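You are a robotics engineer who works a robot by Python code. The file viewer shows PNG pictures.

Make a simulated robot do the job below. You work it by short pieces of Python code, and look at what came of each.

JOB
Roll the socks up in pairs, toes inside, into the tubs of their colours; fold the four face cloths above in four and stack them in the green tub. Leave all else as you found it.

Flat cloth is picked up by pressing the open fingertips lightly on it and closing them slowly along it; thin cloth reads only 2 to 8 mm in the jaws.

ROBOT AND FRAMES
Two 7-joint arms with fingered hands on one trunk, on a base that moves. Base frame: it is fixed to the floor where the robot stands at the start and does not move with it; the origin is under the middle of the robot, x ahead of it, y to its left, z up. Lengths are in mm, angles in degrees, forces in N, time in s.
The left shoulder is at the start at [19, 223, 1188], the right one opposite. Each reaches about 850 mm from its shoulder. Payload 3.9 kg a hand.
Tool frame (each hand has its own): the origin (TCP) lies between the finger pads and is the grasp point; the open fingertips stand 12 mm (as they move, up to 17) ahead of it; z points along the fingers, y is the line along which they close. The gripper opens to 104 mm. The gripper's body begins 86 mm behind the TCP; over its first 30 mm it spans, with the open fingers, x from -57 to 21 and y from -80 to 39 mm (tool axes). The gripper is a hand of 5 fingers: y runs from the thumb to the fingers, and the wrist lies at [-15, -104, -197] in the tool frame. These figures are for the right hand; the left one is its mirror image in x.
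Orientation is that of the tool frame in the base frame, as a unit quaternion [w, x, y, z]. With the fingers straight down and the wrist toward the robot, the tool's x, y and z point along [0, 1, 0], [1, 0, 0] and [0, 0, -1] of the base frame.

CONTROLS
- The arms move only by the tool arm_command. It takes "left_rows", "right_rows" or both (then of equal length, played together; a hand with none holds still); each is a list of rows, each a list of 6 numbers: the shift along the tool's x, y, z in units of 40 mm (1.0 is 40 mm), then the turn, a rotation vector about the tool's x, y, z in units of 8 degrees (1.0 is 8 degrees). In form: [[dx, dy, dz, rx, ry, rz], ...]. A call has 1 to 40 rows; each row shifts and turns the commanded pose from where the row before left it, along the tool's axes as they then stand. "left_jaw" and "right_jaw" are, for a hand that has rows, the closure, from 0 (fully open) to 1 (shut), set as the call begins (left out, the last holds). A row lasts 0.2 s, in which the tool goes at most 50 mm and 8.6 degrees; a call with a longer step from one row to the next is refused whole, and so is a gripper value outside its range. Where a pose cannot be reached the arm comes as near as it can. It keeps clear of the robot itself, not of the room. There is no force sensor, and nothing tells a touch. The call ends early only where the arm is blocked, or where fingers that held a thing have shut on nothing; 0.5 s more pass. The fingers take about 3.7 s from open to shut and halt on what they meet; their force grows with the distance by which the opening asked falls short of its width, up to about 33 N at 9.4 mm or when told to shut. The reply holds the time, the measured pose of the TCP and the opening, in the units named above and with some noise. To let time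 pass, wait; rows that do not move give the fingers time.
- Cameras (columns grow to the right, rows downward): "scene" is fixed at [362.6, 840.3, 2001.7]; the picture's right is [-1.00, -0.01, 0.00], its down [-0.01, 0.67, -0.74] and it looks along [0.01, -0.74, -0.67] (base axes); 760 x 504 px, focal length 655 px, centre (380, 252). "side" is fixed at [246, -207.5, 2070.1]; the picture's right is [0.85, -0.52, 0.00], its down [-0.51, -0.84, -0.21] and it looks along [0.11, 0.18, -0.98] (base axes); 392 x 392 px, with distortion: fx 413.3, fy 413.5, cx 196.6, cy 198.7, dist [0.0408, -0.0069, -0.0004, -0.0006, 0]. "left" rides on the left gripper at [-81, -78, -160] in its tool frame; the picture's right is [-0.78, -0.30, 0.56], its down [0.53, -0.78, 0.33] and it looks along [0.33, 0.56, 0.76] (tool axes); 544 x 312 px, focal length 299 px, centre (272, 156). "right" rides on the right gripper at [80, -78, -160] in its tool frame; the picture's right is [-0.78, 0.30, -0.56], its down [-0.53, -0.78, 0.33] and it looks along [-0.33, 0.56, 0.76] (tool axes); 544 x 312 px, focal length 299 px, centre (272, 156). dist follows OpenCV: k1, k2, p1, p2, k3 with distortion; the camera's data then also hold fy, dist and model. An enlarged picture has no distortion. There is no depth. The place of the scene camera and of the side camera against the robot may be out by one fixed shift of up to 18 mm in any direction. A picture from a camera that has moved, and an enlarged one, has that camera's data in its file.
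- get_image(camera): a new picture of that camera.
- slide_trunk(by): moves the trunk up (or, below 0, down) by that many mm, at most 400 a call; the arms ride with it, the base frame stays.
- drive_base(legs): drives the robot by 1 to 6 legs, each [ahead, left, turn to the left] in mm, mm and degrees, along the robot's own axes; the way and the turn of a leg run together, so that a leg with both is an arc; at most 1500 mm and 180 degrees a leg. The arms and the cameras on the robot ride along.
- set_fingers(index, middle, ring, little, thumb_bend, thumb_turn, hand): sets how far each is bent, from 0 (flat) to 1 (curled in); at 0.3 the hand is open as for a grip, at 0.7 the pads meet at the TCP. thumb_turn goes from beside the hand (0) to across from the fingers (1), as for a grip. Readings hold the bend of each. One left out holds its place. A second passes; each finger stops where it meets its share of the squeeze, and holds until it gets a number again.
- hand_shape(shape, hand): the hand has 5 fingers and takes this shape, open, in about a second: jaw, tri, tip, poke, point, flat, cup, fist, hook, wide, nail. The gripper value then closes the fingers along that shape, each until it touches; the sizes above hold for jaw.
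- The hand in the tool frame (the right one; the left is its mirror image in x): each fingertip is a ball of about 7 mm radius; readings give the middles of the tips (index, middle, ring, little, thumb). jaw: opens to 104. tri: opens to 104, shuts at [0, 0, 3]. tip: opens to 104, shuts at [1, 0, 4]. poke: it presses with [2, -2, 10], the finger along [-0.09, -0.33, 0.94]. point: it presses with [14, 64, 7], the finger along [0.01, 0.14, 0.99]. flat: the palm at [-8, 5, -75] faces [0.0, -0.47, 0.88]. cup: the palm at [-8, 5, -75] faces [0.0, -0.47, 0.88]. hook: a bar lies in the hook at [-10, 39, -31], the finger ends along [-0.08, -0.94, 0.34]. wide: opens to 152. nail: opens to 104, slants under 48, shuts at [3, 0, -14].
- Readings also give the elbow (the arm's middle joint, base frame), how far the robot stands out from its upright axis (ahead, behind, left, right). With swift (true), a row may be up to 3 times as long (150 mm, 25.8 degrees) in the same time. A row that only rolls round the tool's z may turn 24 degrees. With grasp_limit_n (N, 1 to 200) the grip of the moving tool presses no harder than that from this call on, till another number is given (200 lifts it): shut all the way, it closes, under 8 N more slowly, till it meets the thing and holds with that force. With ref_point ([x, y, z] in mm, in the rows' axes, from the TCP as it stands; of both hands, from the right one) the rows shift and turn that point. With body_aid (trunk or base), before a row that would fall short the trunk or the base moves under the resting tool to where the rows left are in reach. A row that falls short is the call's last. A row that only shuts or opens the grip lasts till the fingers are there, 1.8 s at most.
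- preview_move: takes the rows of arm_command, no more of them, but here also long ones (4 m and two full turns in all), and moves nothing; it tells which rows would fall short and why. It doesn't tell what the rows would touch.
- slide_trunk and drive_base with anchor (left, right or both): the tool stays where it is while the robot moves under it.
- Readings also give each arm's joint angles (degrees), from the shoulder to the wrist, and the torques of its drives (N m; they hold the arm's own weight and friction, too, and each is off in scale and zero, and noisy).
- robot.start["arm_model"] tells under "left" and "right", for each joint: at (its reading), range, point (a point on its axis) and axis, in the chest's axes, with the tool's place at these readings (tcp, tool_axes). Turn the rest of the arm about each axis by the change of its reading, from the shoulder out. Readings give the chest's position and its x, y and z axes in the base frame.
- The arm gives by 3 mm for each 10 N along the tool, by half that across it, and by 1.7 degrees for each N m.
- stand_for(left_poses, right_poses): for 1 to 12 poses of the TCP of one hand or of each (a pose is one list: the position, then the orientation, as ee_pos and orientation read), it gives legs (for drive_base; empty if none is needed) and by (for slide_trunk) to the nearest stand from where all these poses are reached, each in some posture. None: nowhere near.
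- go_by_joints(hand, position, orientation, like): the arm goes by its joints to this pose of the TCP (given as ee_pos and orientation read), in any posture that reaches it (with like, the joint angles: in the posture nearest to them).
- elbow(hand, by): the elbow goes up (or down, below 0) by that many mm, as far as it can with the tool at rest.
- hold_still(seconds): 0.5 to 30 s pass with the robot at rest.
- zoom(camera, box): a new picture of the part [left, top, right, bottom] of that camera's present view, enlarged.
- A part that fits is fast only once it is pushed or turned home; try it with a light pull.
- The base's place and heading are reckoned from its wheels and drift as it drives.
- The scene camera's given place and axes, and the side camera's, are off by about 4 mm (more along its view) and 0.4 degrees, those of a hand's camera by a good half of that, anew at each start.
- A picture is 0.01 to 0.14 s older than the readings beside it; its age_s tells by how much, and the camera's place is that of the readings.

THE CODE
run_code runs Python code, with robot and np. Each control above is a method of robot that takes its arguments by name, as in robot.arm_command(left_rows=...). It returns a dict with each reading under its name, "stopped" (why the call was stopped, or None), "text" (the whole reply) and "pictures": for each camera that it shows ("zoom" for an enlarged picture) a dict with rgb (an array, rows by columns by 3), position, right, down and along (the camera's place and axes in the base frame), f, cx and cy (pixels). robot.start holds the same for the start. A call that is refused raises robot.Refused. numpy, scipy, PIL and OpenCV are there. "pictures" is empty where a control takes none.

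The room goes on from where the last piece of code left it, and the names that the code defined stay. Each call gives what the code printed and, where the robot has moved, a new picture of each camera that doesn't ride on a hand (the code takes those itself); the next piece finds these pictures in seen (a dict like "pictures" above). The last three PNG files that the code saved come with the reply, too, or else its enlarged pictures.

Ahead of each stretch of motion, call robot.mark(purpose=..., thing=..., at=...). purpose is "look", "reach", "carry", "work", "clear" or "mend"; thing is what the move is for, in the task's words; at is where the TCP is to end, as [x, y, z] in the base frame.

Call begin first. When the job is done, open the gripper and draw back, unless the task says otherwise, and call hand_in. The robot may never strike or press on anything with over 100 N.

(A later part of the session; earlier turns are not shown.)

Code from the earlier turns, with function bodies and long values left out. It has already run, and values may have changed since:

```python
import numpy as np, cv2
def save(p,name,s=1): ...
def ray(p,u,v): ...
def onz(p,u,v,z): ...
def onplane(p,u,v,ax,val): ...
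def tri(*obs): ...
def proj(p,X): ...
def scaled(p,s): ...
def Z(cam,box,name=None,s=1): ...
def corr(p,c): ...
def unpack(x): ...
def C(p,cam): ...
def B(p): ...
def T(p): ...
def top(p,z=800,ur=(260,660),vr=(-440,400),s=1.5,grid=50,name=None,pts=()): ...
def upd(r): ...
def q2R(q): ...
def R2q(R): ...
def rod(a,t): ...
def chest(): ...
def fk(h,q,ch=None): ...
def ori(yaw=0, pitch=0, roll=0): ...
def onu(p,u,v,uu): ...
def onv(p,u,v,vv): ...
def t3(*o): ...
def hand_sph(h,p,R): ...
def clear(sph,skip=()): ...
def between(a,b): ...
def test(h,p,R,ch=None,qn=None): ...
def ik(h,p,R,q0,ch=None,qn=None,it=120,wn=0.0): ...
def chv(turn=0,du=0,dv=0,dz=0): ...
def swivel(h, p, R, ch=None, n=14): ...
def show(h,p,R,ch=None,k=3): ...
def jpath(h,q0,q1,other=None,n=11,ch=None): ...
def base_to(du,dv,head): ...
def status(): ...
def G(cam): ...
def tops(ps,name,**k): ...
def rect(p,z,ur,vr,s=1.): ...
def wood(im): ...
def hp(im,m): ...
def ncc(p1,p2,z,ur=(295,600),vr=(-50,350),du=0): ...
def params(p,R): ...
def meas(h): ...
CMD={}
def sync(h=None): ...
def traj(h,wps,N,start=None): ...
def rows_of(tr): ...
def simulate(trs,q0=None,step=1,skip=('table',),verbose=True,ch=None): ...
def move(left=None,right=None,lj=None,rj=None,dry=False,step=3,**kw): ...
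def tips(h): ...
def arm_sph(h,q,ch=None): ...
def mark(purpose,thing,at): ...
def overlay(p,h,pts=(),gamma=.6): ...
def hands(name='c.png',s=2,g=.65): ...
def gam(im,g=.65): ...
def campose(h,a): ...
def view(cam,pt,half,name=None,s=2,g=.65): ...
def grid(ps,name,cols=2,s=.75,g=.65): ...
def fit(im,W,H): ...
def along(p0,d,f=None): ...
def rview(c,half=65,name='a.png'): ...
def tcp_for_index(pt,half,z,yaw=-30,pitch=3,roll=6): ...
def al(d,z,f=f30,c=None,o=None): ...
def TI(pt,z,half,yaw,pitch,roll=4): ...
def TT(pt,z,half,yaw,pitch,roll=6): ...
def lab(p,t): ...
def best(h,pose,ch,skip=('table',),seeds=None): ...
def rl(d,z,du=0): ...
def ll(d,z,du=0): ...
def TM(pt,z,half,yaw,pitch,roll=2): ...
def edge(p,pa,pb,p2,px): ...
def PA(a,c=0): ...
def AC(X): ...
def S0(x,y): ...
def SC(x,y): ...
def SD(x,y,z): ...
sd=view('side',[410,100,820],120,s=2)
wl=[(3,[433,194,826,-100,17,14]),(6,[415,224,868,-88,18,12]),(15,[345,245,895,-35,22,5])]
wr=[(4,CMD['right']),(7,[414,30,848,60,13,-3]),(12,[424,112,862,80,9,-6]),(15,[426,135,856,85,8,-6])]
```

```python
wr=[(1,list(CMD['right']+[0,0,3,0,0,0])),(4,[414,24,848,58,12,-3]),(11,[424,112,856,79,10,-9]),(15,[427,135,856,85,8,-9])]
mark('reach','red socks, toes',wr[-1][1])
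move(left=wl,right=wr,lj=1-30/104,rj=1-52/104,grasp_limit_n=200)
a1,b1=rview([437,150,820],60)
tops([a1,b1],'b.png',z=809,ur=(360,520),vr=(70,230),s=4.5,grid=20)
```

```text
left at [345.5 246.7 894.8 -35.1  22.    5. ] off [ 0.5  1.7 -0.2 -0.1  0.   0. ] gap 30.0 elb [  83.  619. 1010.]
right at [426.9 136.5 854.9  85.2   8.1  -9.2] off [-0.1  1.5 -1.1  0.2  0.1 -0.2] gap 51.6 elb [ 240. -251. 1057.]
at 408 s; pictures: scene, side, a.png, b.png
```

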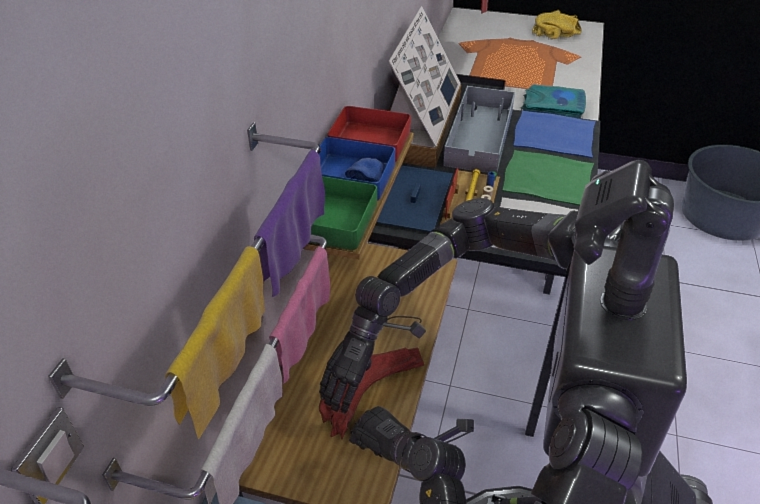

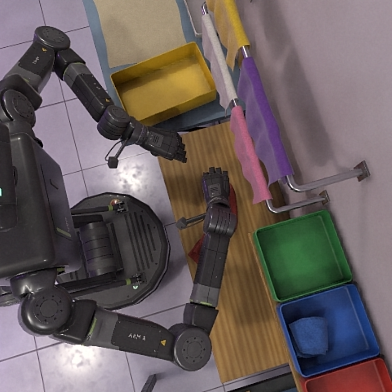

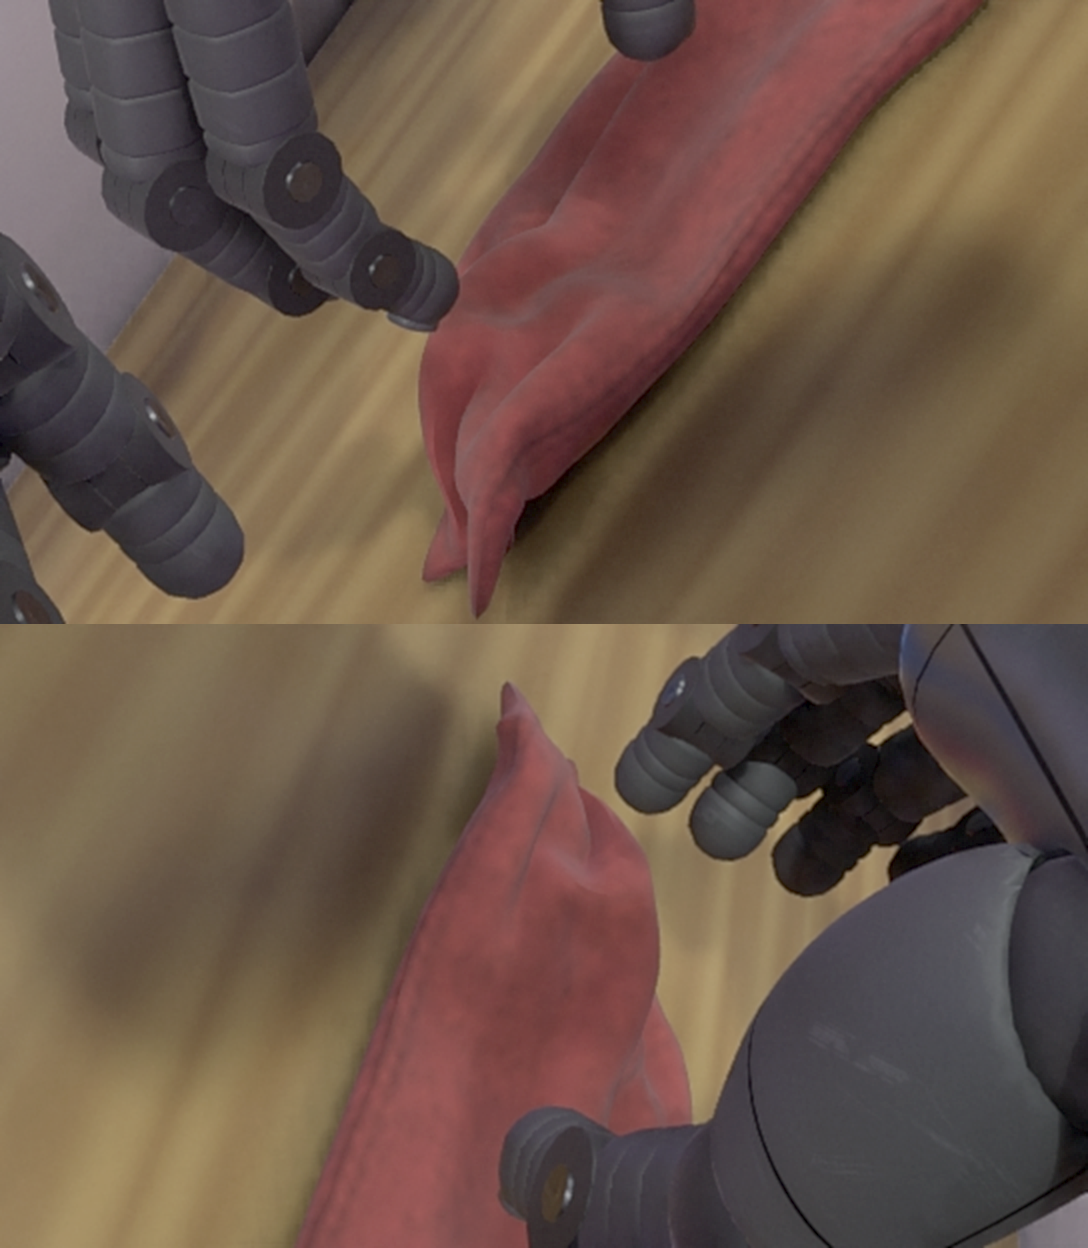

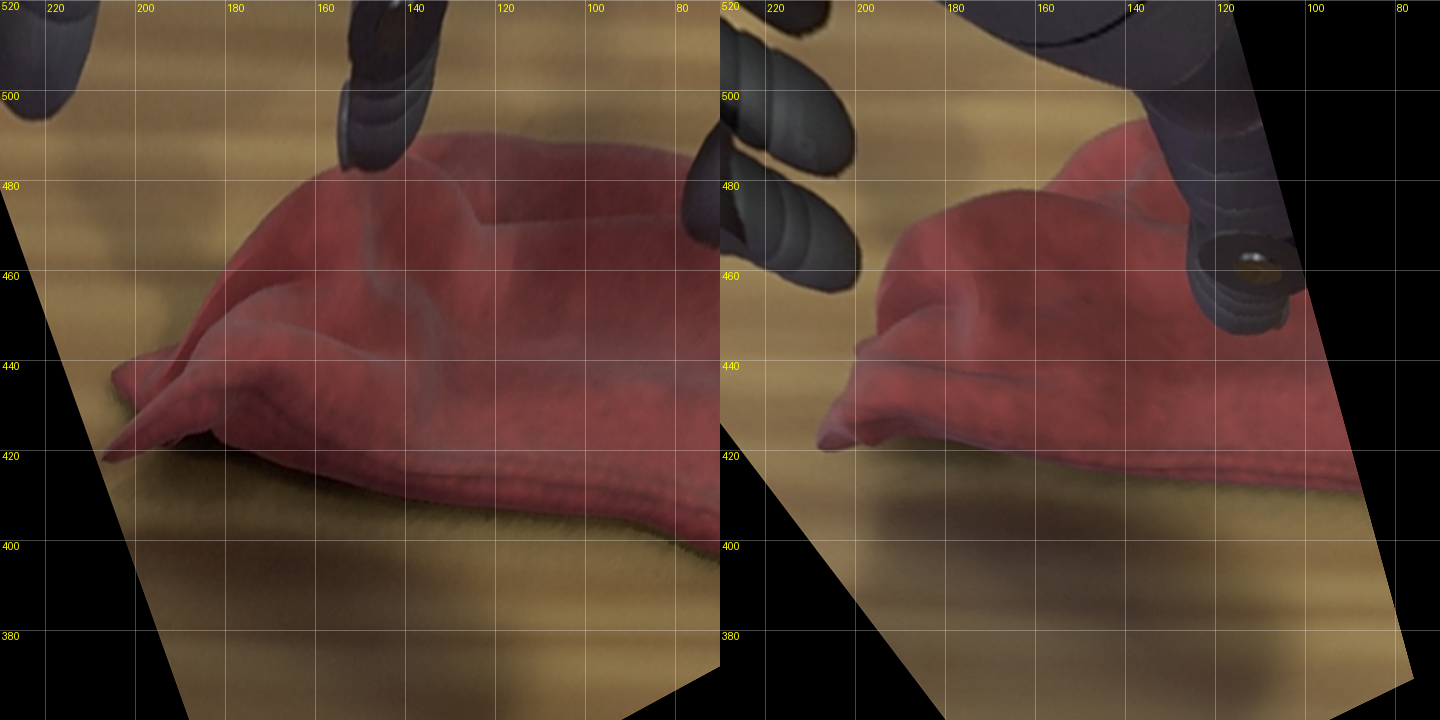

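```python
YW=82;RL=-5
th=np.array([434,126.])
d1=[(2,TT(th,832,28,YW+1,4,-7)),(5,TT(th,811.5,28,YW,-1,RL))]
trs=move(right=d1,dry=True,step=5)
cl=[(2,TT(th,811.5,26,YW,-1,RL)),(6,TT(th,811.5,17,YW,-1,RL)),(9,TT(th,811.5,11,YW,4,RL)),(13,TT(th,812,8,YW,14,RL))]
q=simulate(trs,verbose=False);simulate({'right':traj('right',cl+[(17,TT(th-[2,12],820,8,YW,32,RL))],17,start=d1[-1][1])},q0=q,step=4)
print(np.round(d1[-1][1],1))
```

```text
max step 15.7 2.9
 0 r [ 64  33 -80  97  81 -43 -32] e0 [(34, 'shelf', 'wrist'), (46, 'lowcloth', 'flange')] | (59, 'fm', 'kn')
 5 r [ 66  24 -84  86  77 -49 -26] e0 [(27, 'lowcloth', 'wrist'), (48, 'shelf', 'fore')] | (67, 'fm', 'kn')
every row is in reach
right fingertips at the last pose, as now bent (base frame): [[470.0, 65.0, 808.0], [486.0, 60.0, 810.0], [502.0, 53.0, 815.0], [516.0, 51.0, 830.0], [450.0, 3.0, 811.0]]
 0 r [ 66  24 -84  86  77 -49 -26] e0 [(27, 'lowcloth', 'wrist'), (48, 'shelf', 'fore')] | (67, 'fm', 'kn')
 4 r [ 66  25 -84  87  77 -49 -27] e0 [(28, 'lowcloth', 'wrist'), (48, 'shelf', 'fore')] | (70, 'fm', 'kn')
 8 r [ 64  28 -82  88  79 -46 -30] e0 [(31, 'lowcloth', 'wrist'), (46, 'shelf', 'fore')] | (75, 'fm', 'kn')
12 r [ 59  32 -78  89  87 -40 -40] e0 [(41, 'lowcloth', 'wrist'), (54, 'shelf', 'wrist')] | (83, 'fm', 'kn')
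16 r [ 44  36 -64  88 113 -36 -72] e0 [(85, 'lowcloth', 'flange'), (92, 'shelf', 'wrist')] | (95, 'fm', 'fm')
17 r [ 42  36 -61  87 115 -37 -76] e0 [(90, 'lowcloth', 'heel'), (98, 'shelf', 'wrist')] | (96, 'fm', 'fm')
[437.6 153.8 814.2  82.   -1.   -5. ]
at 408 s; pictures: scene, side
```

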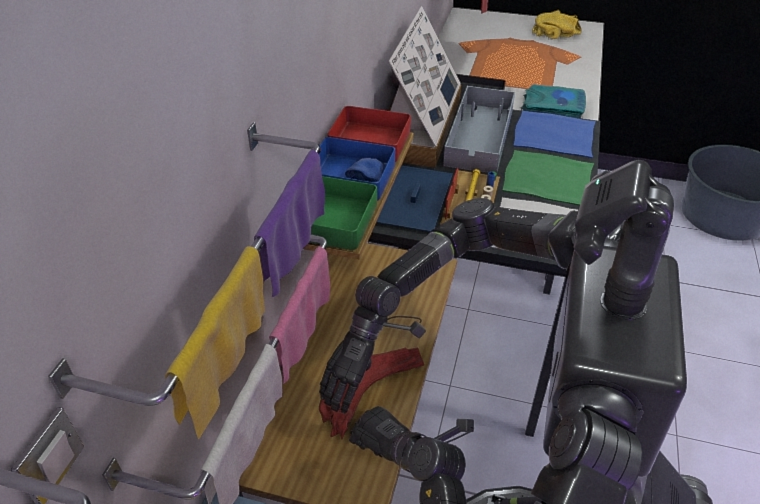

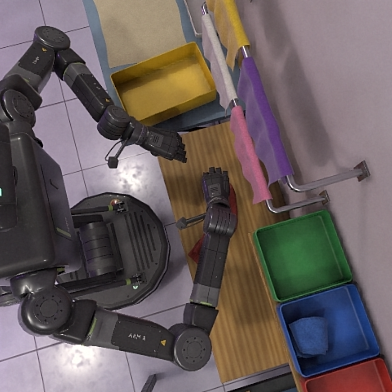

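```python
th=np.array([434,124.])
d1=[(2,TT(th,833,28,YW+1,4,-7)),(5,TT(th,813,28,YW,-1,RL))]
mark('reach','red socks, toes',d1[-1][1])
move(right=d1,rj=1-42/104,grasp_limit_n=200)
a1,b1=rview([437,155,815],55);print(tips('right'))
```

```text
right at [437.9 153.4 815.4  82.2  -1.1  -4.9] off [ 0.3  1.6 -0.3  0.2 -0.1  0.1] gap 42.7 elb [ 263. -203. 1053.]
[[436.7 181.5 810.9]
 [453.3 179.4 811.7]
 [468.1 178.7 817.1]
 [483.5 179.  831.6]
 [434.3 125.8 812.6]]
at 409 s; pictures: scene, side, a.png
```

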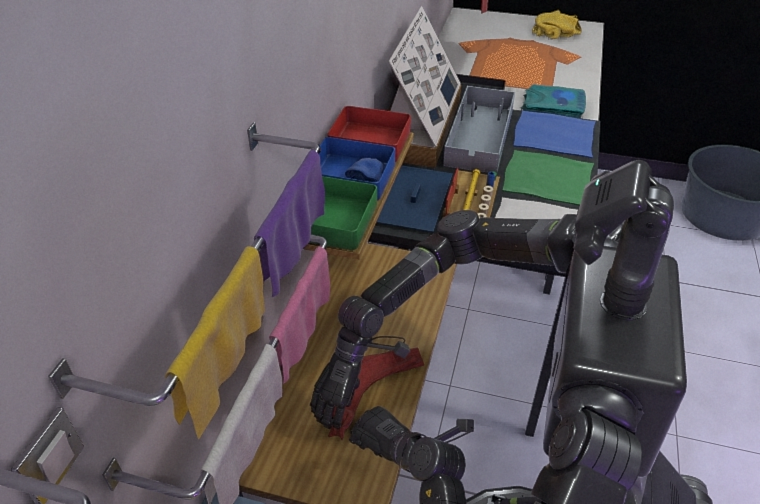

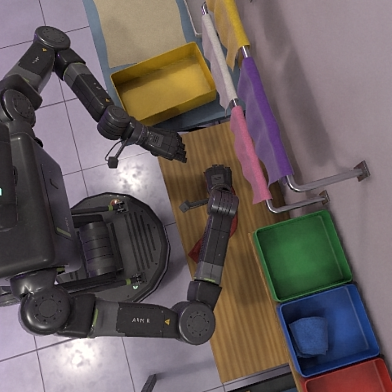

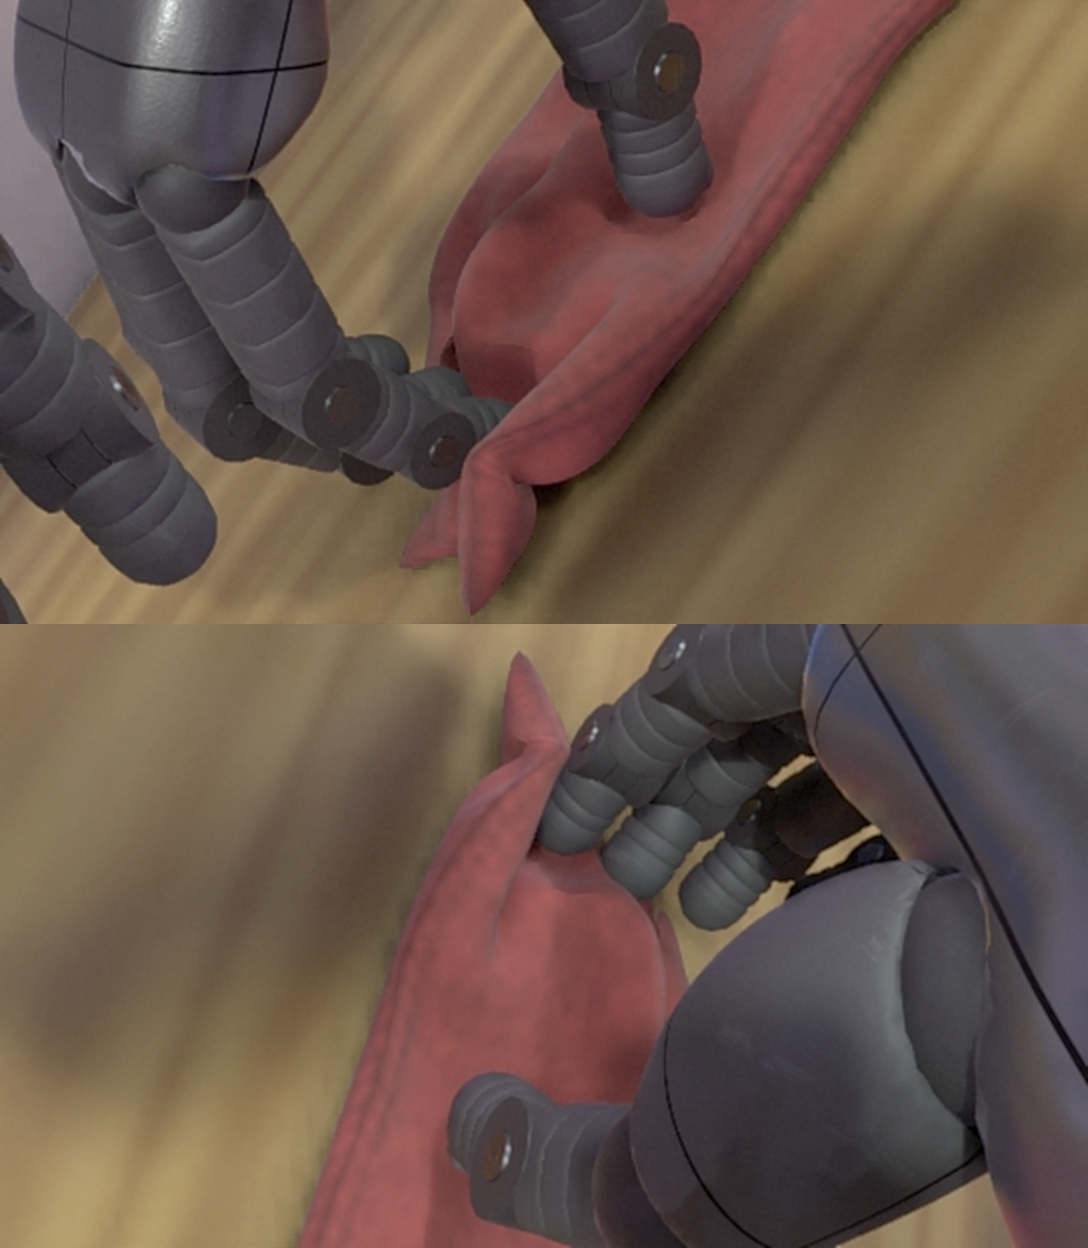

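```python
cl=[(1,TT(th,812,28,YW,-2,RL)),(3,TT(th,812,24.5,YW,-2,RL)),(6,TT(th,812,19,YW,-2,RL)),(9,TT(th,812,13,YW,0,RL)),(12,TT(th,812,8,YW,8,RL)),(14,TT(th,813,8,YW,16,RL))]
mark('work','red socks',cl[-1][1])
move(right=cl,rj=1,grasp_limit_n=6)
a1,b1=rview([437,140,820],55);print(tips('right'))
```

```text
right at [434.4 131.9 818.3  82.3  15.8  -5. ] off [-0.3  1.1  0.   0.3 -0.2 -0. ] gap 0.0 elb [ 220. -252. 1026.]
[[428.7 140.1 814. ]
 [447.3 137.  814.3]
 [461.7 126.7 819.8]
 [475.1 123.5 834.2]
 [432.3 123.6 811.7]]
at 413 s; pictures: scene, side, a.png
```

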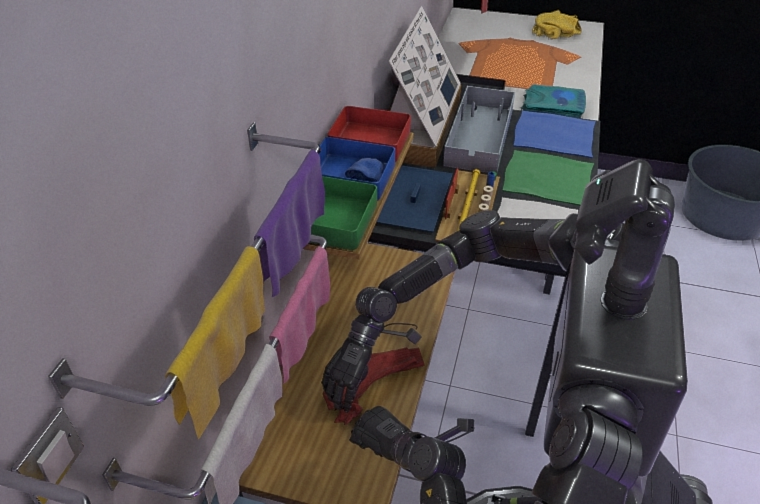

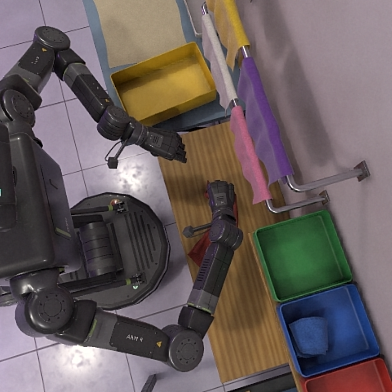

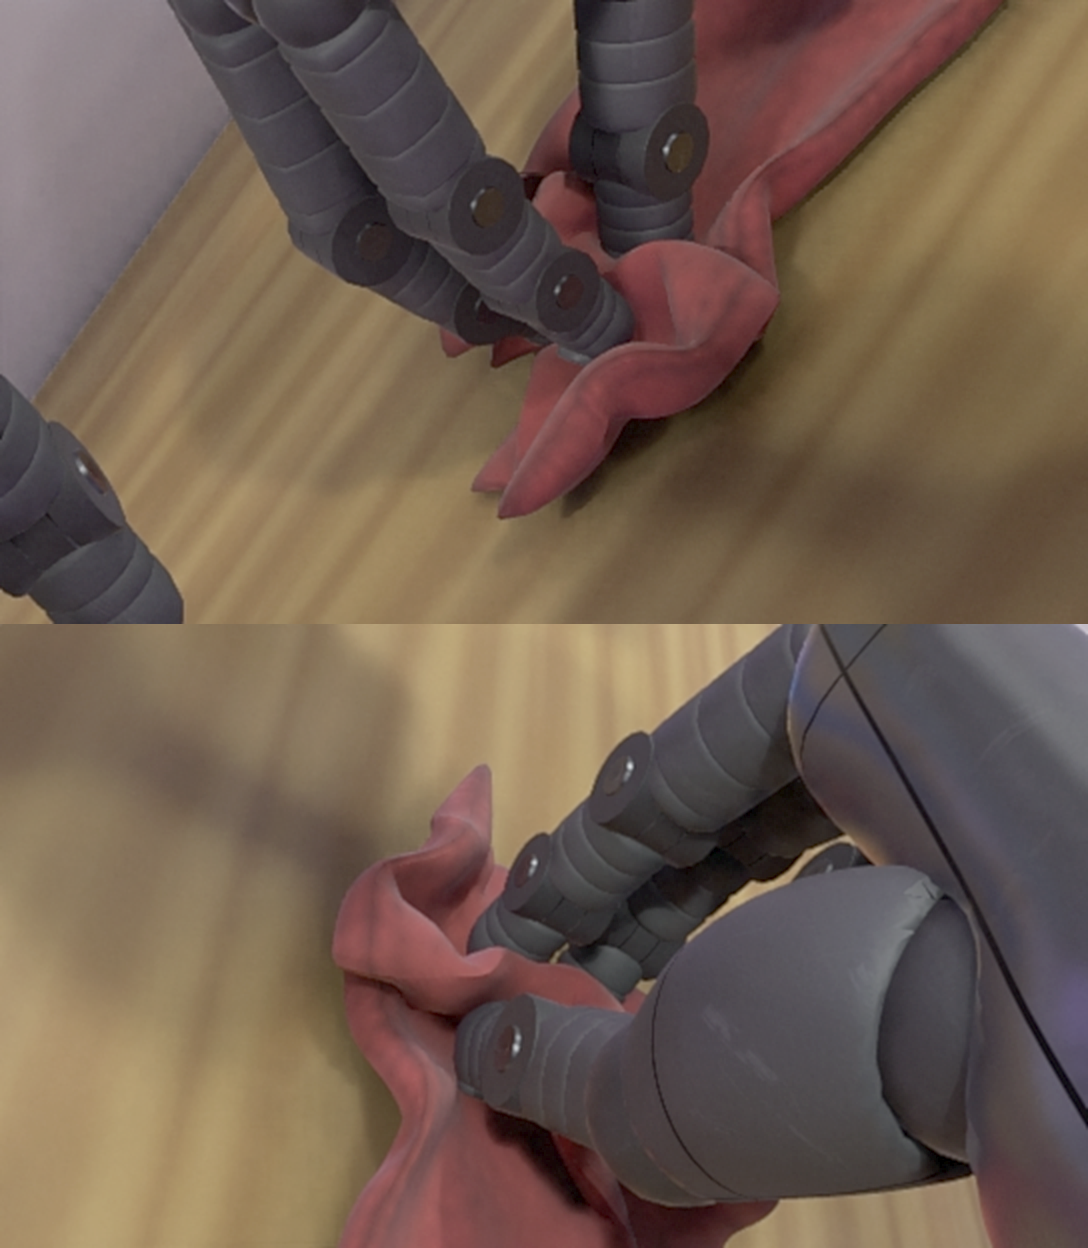

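```python
w=[(3,[433,122,840,82,24,-6]),(6,[430,98,843,82,30,-6])]
trs=move(right=w,dry=True,step=3)
move(right=w,grasp_limit_n=6)
a1,b1=rview([437,115,825],55);print(tips('right'))
sc=view('scene',[440,125,820],50,s=1.3,name='b.png')
```

```text
max step 10.7 3.4
 0 r [ 56  34 -75  89  93 -37 -48] e0 [(51, 'lowcloth', 'wrist'), (59, 'shelf', 'wrist')] | (88, 'fm', 'kn')
 3 r [ 51  37 -69  92 102 -35 -58] e0 [(62, 'shelf', 'wrist'), (64, 'lowcloth', 'flange')] | (86, 'fm', 'fm')
 6 r [ 44  40 -62  91 113 -37 -72] e0 [(78, 'lowcloth', 'heel'), (78, 'shelf', 'wrist')] | (102, 'fm', 'fm')
every row is in reach
right fingertips at the last pose, as now bent (base frame): [[439.0, -8.0, 840.0], [454.0, -16.0, 840.0], [465.0, -31.0, 843.0], [476.0, -40.0, 858.0], [437.0, -24.0, 834.0]]
right at [429.7  99.2 842.2  82.1  30.1  -6. ] off [-0.3  1.2 -0.8  0.1  0.1 -0. ] gap 0.0 elb [ 170. -284. 1001.]
[[424.3 108.2 839.8]
 [442.8 104.8 840.2]
 [456.4  92.6 844.9]
 [469.4  86.5 857.5]
 [427.9  92.7 833.7]]
at 418 s; pictures: scene, side, a.png, b.png
```

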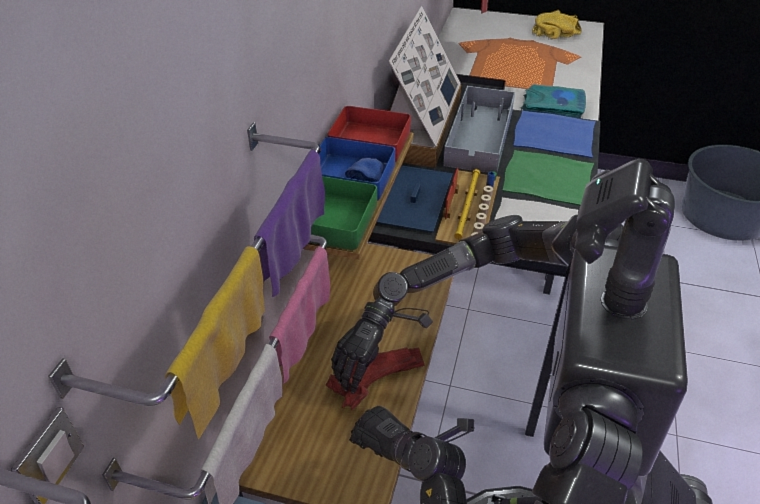

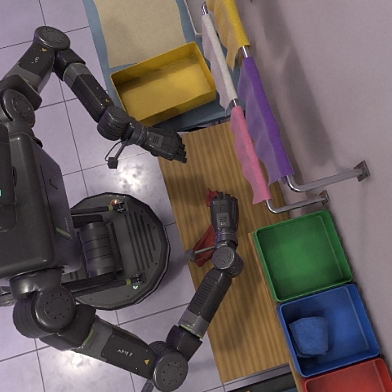

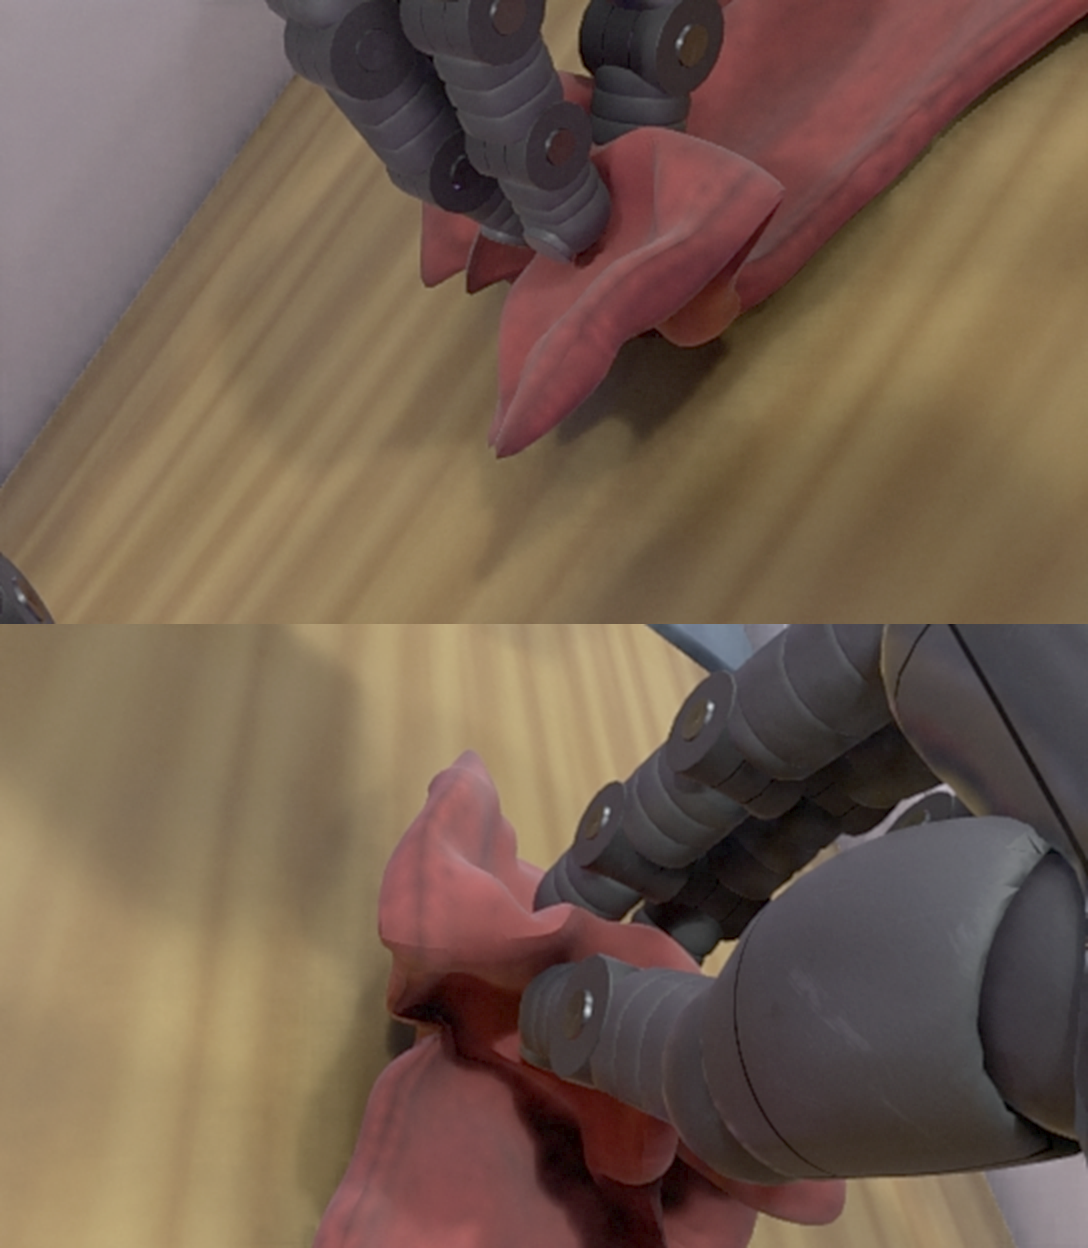

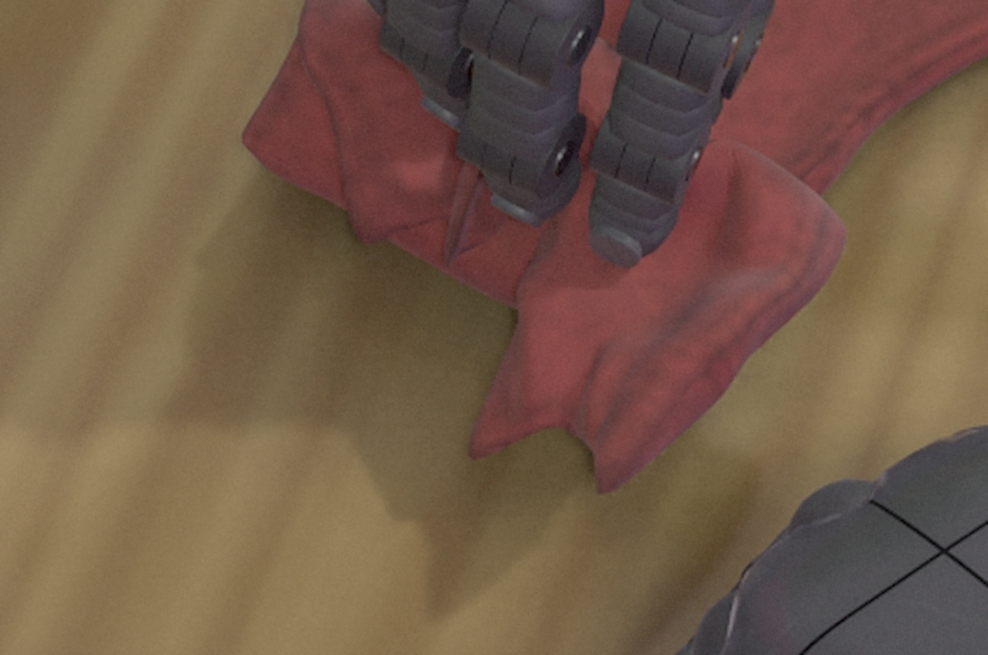

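```python
w=[(3,[429,88,824,82,28,-6])]
move(right=w,grasp_limit_n=6)
w=[(3,[428,84,828,82,28,-6]),(6,[428,84,858,82,22,-8]),(9,[430,112,862,83,12,-9])]
trs=move(right=w,dry=True,step=3)
move(right=w,rj=1-56/104,grasp_limit_n=200)
a1,b1=rview([435,115,820],55);print(tips('right'))
```

```text
right at [428.9  88.4 823.8  82.1  28.1  -6. ] off [-0.1  0.4 -0.2  0.1  0.1  0. ] gap 0.0 elb [ 167. -285.  998.]
max step 13.6 4.3
 0 r [ 43  40 -63  90 113 -37 -73] e0 [(90, 'shelf', 'wrist'), (91, 'lowcloth', 'heel')] | (117, 'fm', 'fm')
 3 r [ 43  41 -62  90 113 -37 -73] e0 [(87, 'shelf', 'wrist'), (89, 'lowcloth', 'heel')] | (118, 'fm', 'fm')
 6 r [ 52  44 -69  97 101 -35 -56] e0 [(47, 'shelf', 'wrist'), (57, 'bracket', 'wrist')] | (102, 'fm', 'fm')
 9 r [ 62  38 -78  98  85 -40 -36] e0 [(23, 'shelf', 'wrist'), (41, 'tubs', 'wrist')] | (76, 'fm', 'fm')
every row is in reach
right fingertips at the last pose, as now bent (base frame): [[442.0, 4.0, 857.0], [458.0, -3.0, 857.0], [469.0, -17.0, 865.0], [481.0, -22.0, 880.0], [440.0, -12.0, 855.0]]
right at [430.4 112.8 861.2  83.1  12.   -9.4] off [ 0.4  0.8 -0.8  0.1  0.  -0.4] gap 56.6 elb [ 221. -275. 1057.]
[[429.5 148.4 863.3]
 [445.9 145.7 867.1]
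 [462.6 142.8 873.2]
 [474.7 140.8 888. ]
 [426.2  78.7 850.7]]
at 421 s; pictures: scene, side, a.png
```

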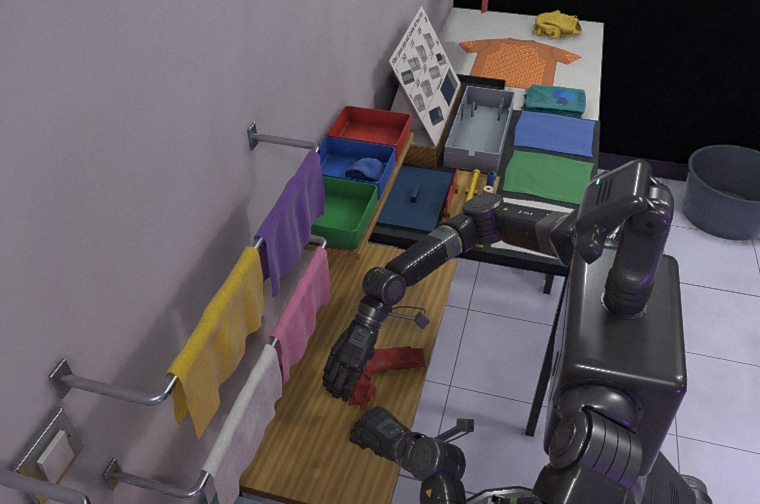

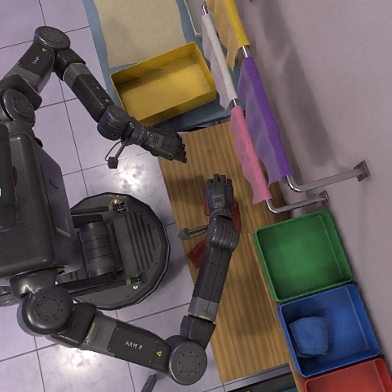

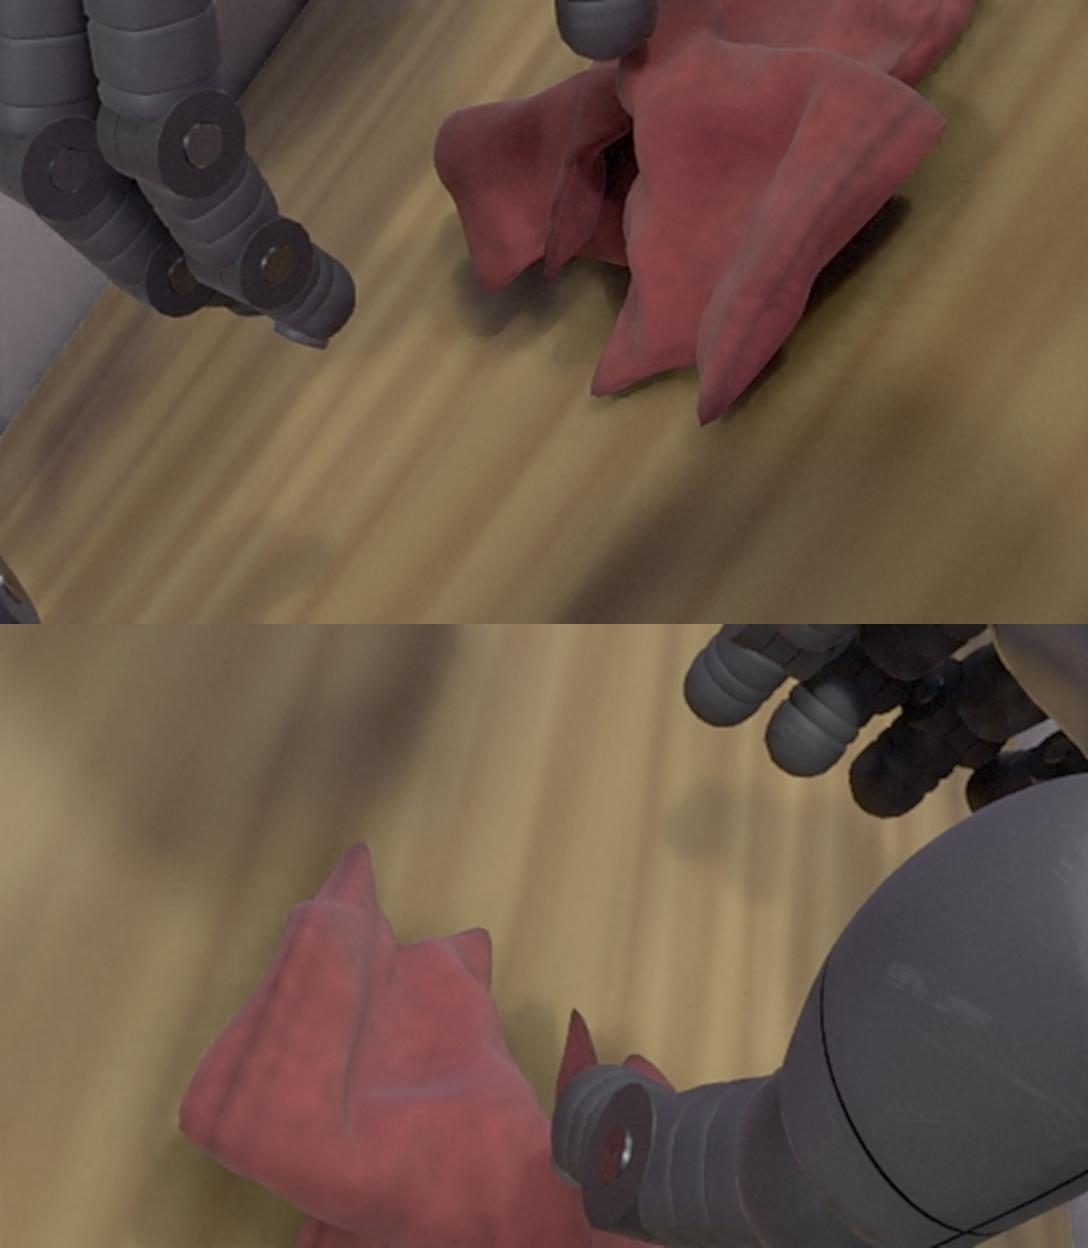

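```python
for n,pa,pb in [('B crest corner',(943,125),(180,1120)),('B tip1',(703,425),(360,845)),('B tip2',(593,393),(488,930)),('A tip in',(552,278),(576,1010)),('A tip out',(492,290),(635,1055))]:
    print(n,t3((a1,)+pa,(b1,pb[0],pb[1]-624)))
print('fold',T(onz(a1,590,262,803)).round(),T(onz(a1,625,265,803)).round())
l2=view('left',[425,70,820],75);sc=view('scene',[430,90,820],70,s=1.3)
save(np.vstack([gam(l2['rgb'],.6),fit(gam(sc['rgb'],.6),1088,660)]),'a.png')
```

```text
B crest corner (array([384.,  70., 815.]), [0.1, 0.1])
B tip1 (array([403., 124., 805.]), [0.4, 0.4])
B tip2 (array([433., 120., 804.]), [0.7, 0.7])
A tip in (array([445., 105., 818.]), [1.2, 1.2])
A tip out (array([466., 105., 812.]), [0.6, 0.6])
fold [455.  91. 803.] [446.  91. 803.]
at 421 s; pictures: a.png
```

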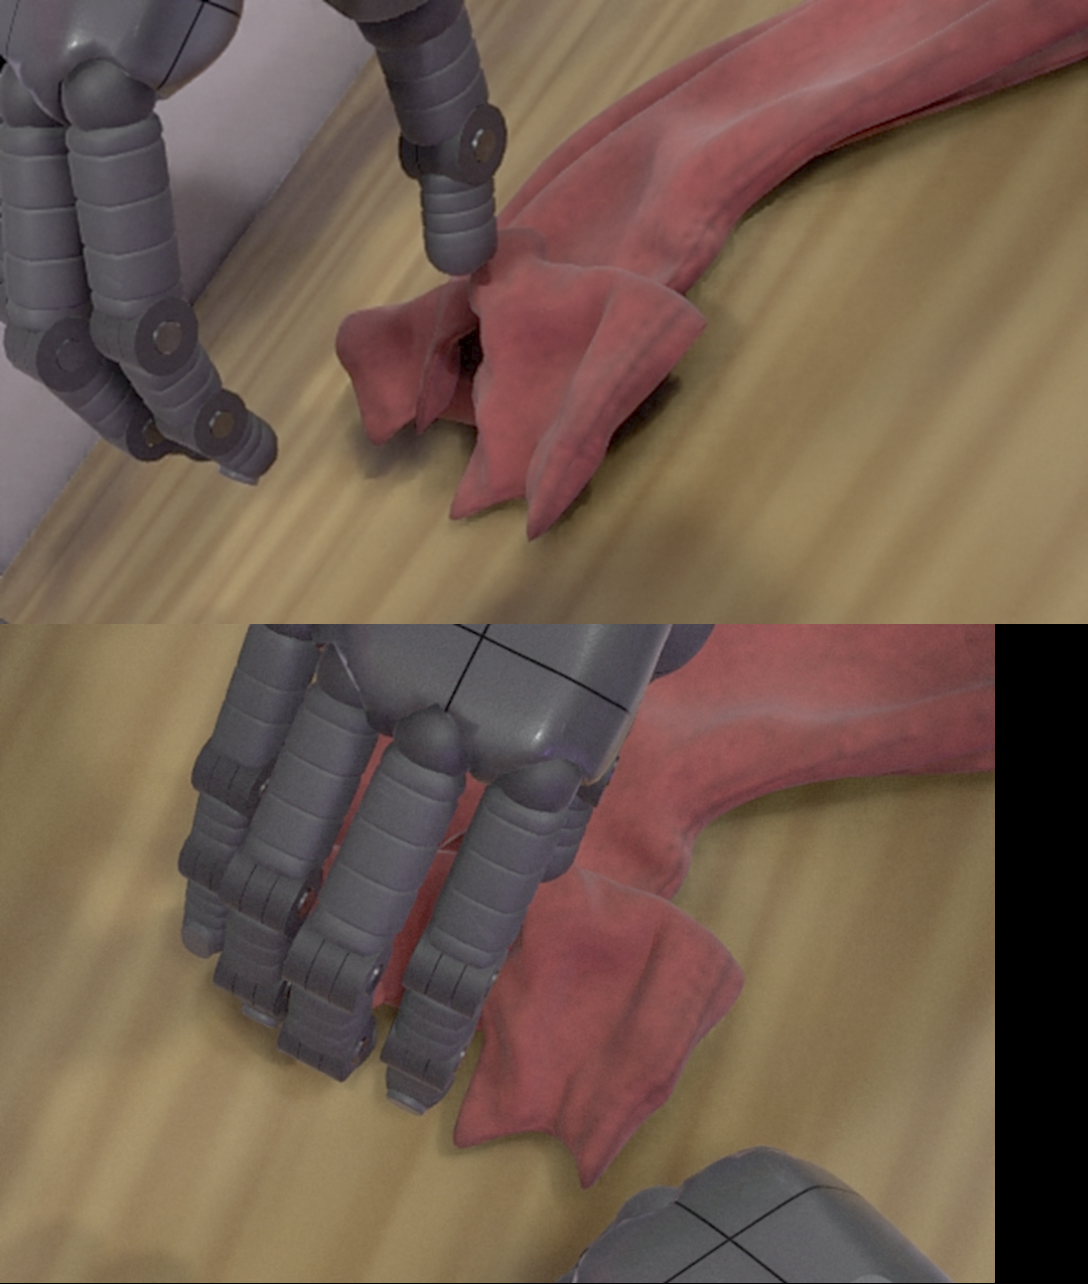

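```python
lf=C(scaled(G('left'),2),'left');sc=view('scene',[390,40,820],120,s=1.5)
tops([lf,sc],'b.png',z=810,ur=(280,500),vr=(-70,140),s=3.6,grid=20)
```

```text
at 421 s; pictures: b.png
```

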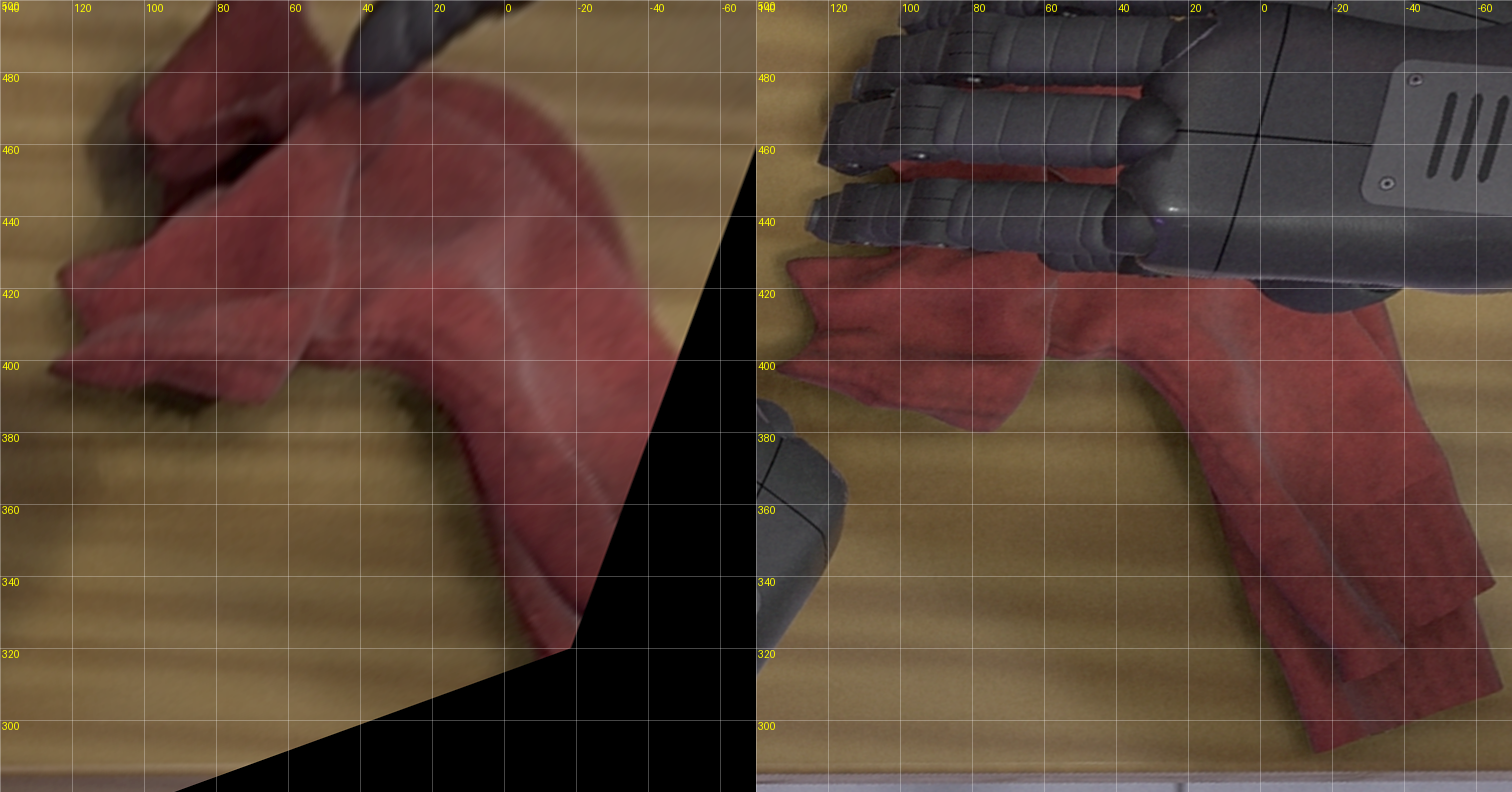

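```python
YW=86;RL=-6;th=np.array([414,22.])
d1=[(3,TT(th+[6,20],848,48,85,6,-10)),(6,TT(th,832,56,YW,1,-8)),(9,TT(th,813,56.5,YW,-1.5,RL))]
trs=move(right=d1,dry=True,step=3)
sw=[(1,TT(th,813,56.5,YW,-1.5,RL)),(4,TT(th,813,48,YW,0,RL)),(7,TT(th,813,40,YW,7,RL)),(9,TT(th,813,34,YW,16,RL)),(12,TT(th,813,26,YW,24,RL)),(15,TT(th,813,18,YW,24,RL))]
q=simulate(trs,verbose=False);simulate({'right':traj('right',sw,15,start=d1[-1][1])},q0=q,step=4)
Rm=T(ori(*d1[-1][1][3:]).T).T;print([(np.array(d1[-1][1][:3])+Rm@np.array(t)).round(1) for t in([6,56,3],[-11,56,4],[-28,57,0],[0,-57,2])])
```

```text
max step 10.4 2.6
 0 r [ 62  38 -77  99  85 -40 -36] e0 [(23, 'shelf', 'wrist'), (41, 'tubs', 'wrist')] | (76, 'fm', 'fm')
 3 r [ 64  40 -79 100  83 -44 -36] e0 [(20, 'shelf', 'wrist'), (37, 'tubs', 'wrist')] | (90, 'fm', 'fm')
 6 r [ 65  39 -81  98  82 -48 -36] e0 [(23, 'shelf', 'wrist'), (41, 'tubs', 'wrist')] | (105, 'fm', 'kn')
 9 r [ 64  36 -83  95  82 -49 -36] e0 [(32, 'shelf', 'wrist'), (48, 'lowcloth', 'wrist')] | (111, 'fm', 'kn')
every row is in reach
right fingertips at the last pose, as now bent (base frame): [[430.0, 1.0, 809.0], [446.0, -4.0, 810.0], [461.0, -10.0, 816.0], [475.0, -11.0, 830.0], [412.0, -68.0, 812.0]]
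 0 r [ 64  36 -83  95  82 -49 -36] e0 [(32, 'shelf', 'wrist'), (48, 'lowcloth', 'wrist')] | (111, 'fm', 'kn')
 4 r [ 63  38 -82  95  84 -48 -39] e0 [(31, 'shelf', 'wrist'), (51, 'bracket', 'wrist')] | (119, 'fm', 'kn')
 8 r [ 57  44 -76  95  98 -42 -55] e0 [(46, 'shelf', 'wrist'), (54, 'bracket', 'wrist')] | (131, 'fm', 'fm')
12 r [ 47  46 -66  91 117 -42 -77] e0 [(76, 'shelf', 'wrist'), (84, 'bracket', 'wrist')] | (145, 'fm', 'fm')
15 r [ 46  47 -65  91 118 -43 -79] e0 [(79, 'shelf', 'wrist'), (89, 'bracket', 'wrist')] | (153, 'fm', 'fm')
[array([415.9, 134.6, 809.6]), array([432.8, 133.4, 810.4]), array([449.4, 133.4, 816.1]), array([413.8,  21.5, 814.2])]
at 421 s; pictures: scene, side
```

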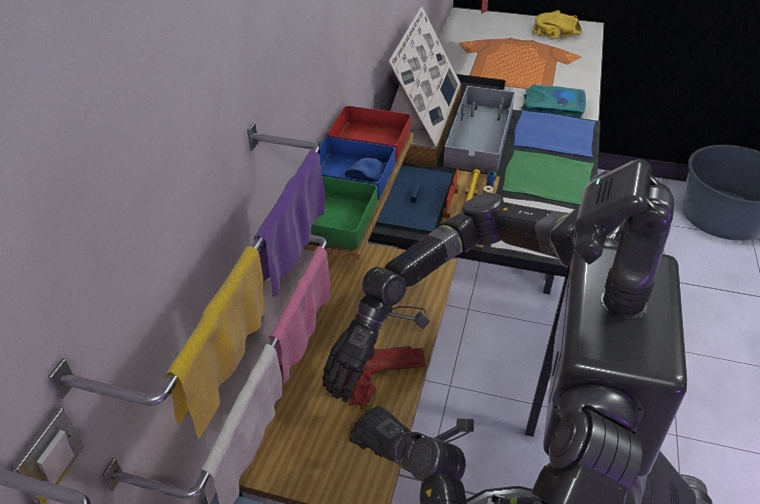

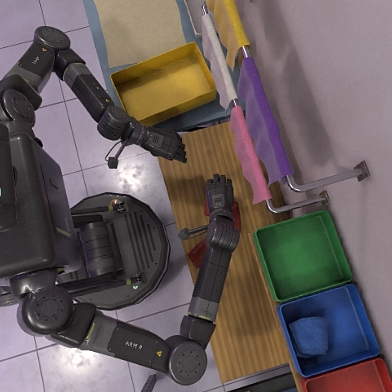

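```python
mark('reach','red socks, toes',d1[-1][1])
move(right=d1,rj=1-99/104,grasp_limit_n=200)
a0=view('left',[425,85,820],65)
sw=[(1,TT(th,813,56.5,YW,-1.5,RL)),(4,TT(th,813,48,YW,0,RL)),(7,TT(th,813,40,YW,7,RL))]
mark('work','red socks',sw[-1][1])
move(right=sw,rj=1-66/104,grasp_limit_n=200)
a1=view('left',[425,85,820],65);grid([a0,a1],'a.png',cols=1,s=1);print(tips('right'))
b1=view('right',[425,85,820],60,name='b.png')
```

```text
right at [417.8  79.3 813.7  86.   -1.5  -6. ] off [ 0.2  0.8 -1.  -0.  -0.   0. ] gap 94.3 elb [ 231. -264. 1060.]
right at [416.2  61.6 820.4  86.    7.1  -6.2] off [-0.2  0.4 -0.6  0.   0.1 -0.2] gap 22.1 elb [ 204. -292. 1052.]
[[412.4  78.7 817.6]
 [429.   80.1 819.1]
 [444.9  72.4 825.3]
 [459.1  73.3 839.1]
 [414.9  45.7 817.1]]
at 426 s; pictures: scene, side, a.png, b.png
```

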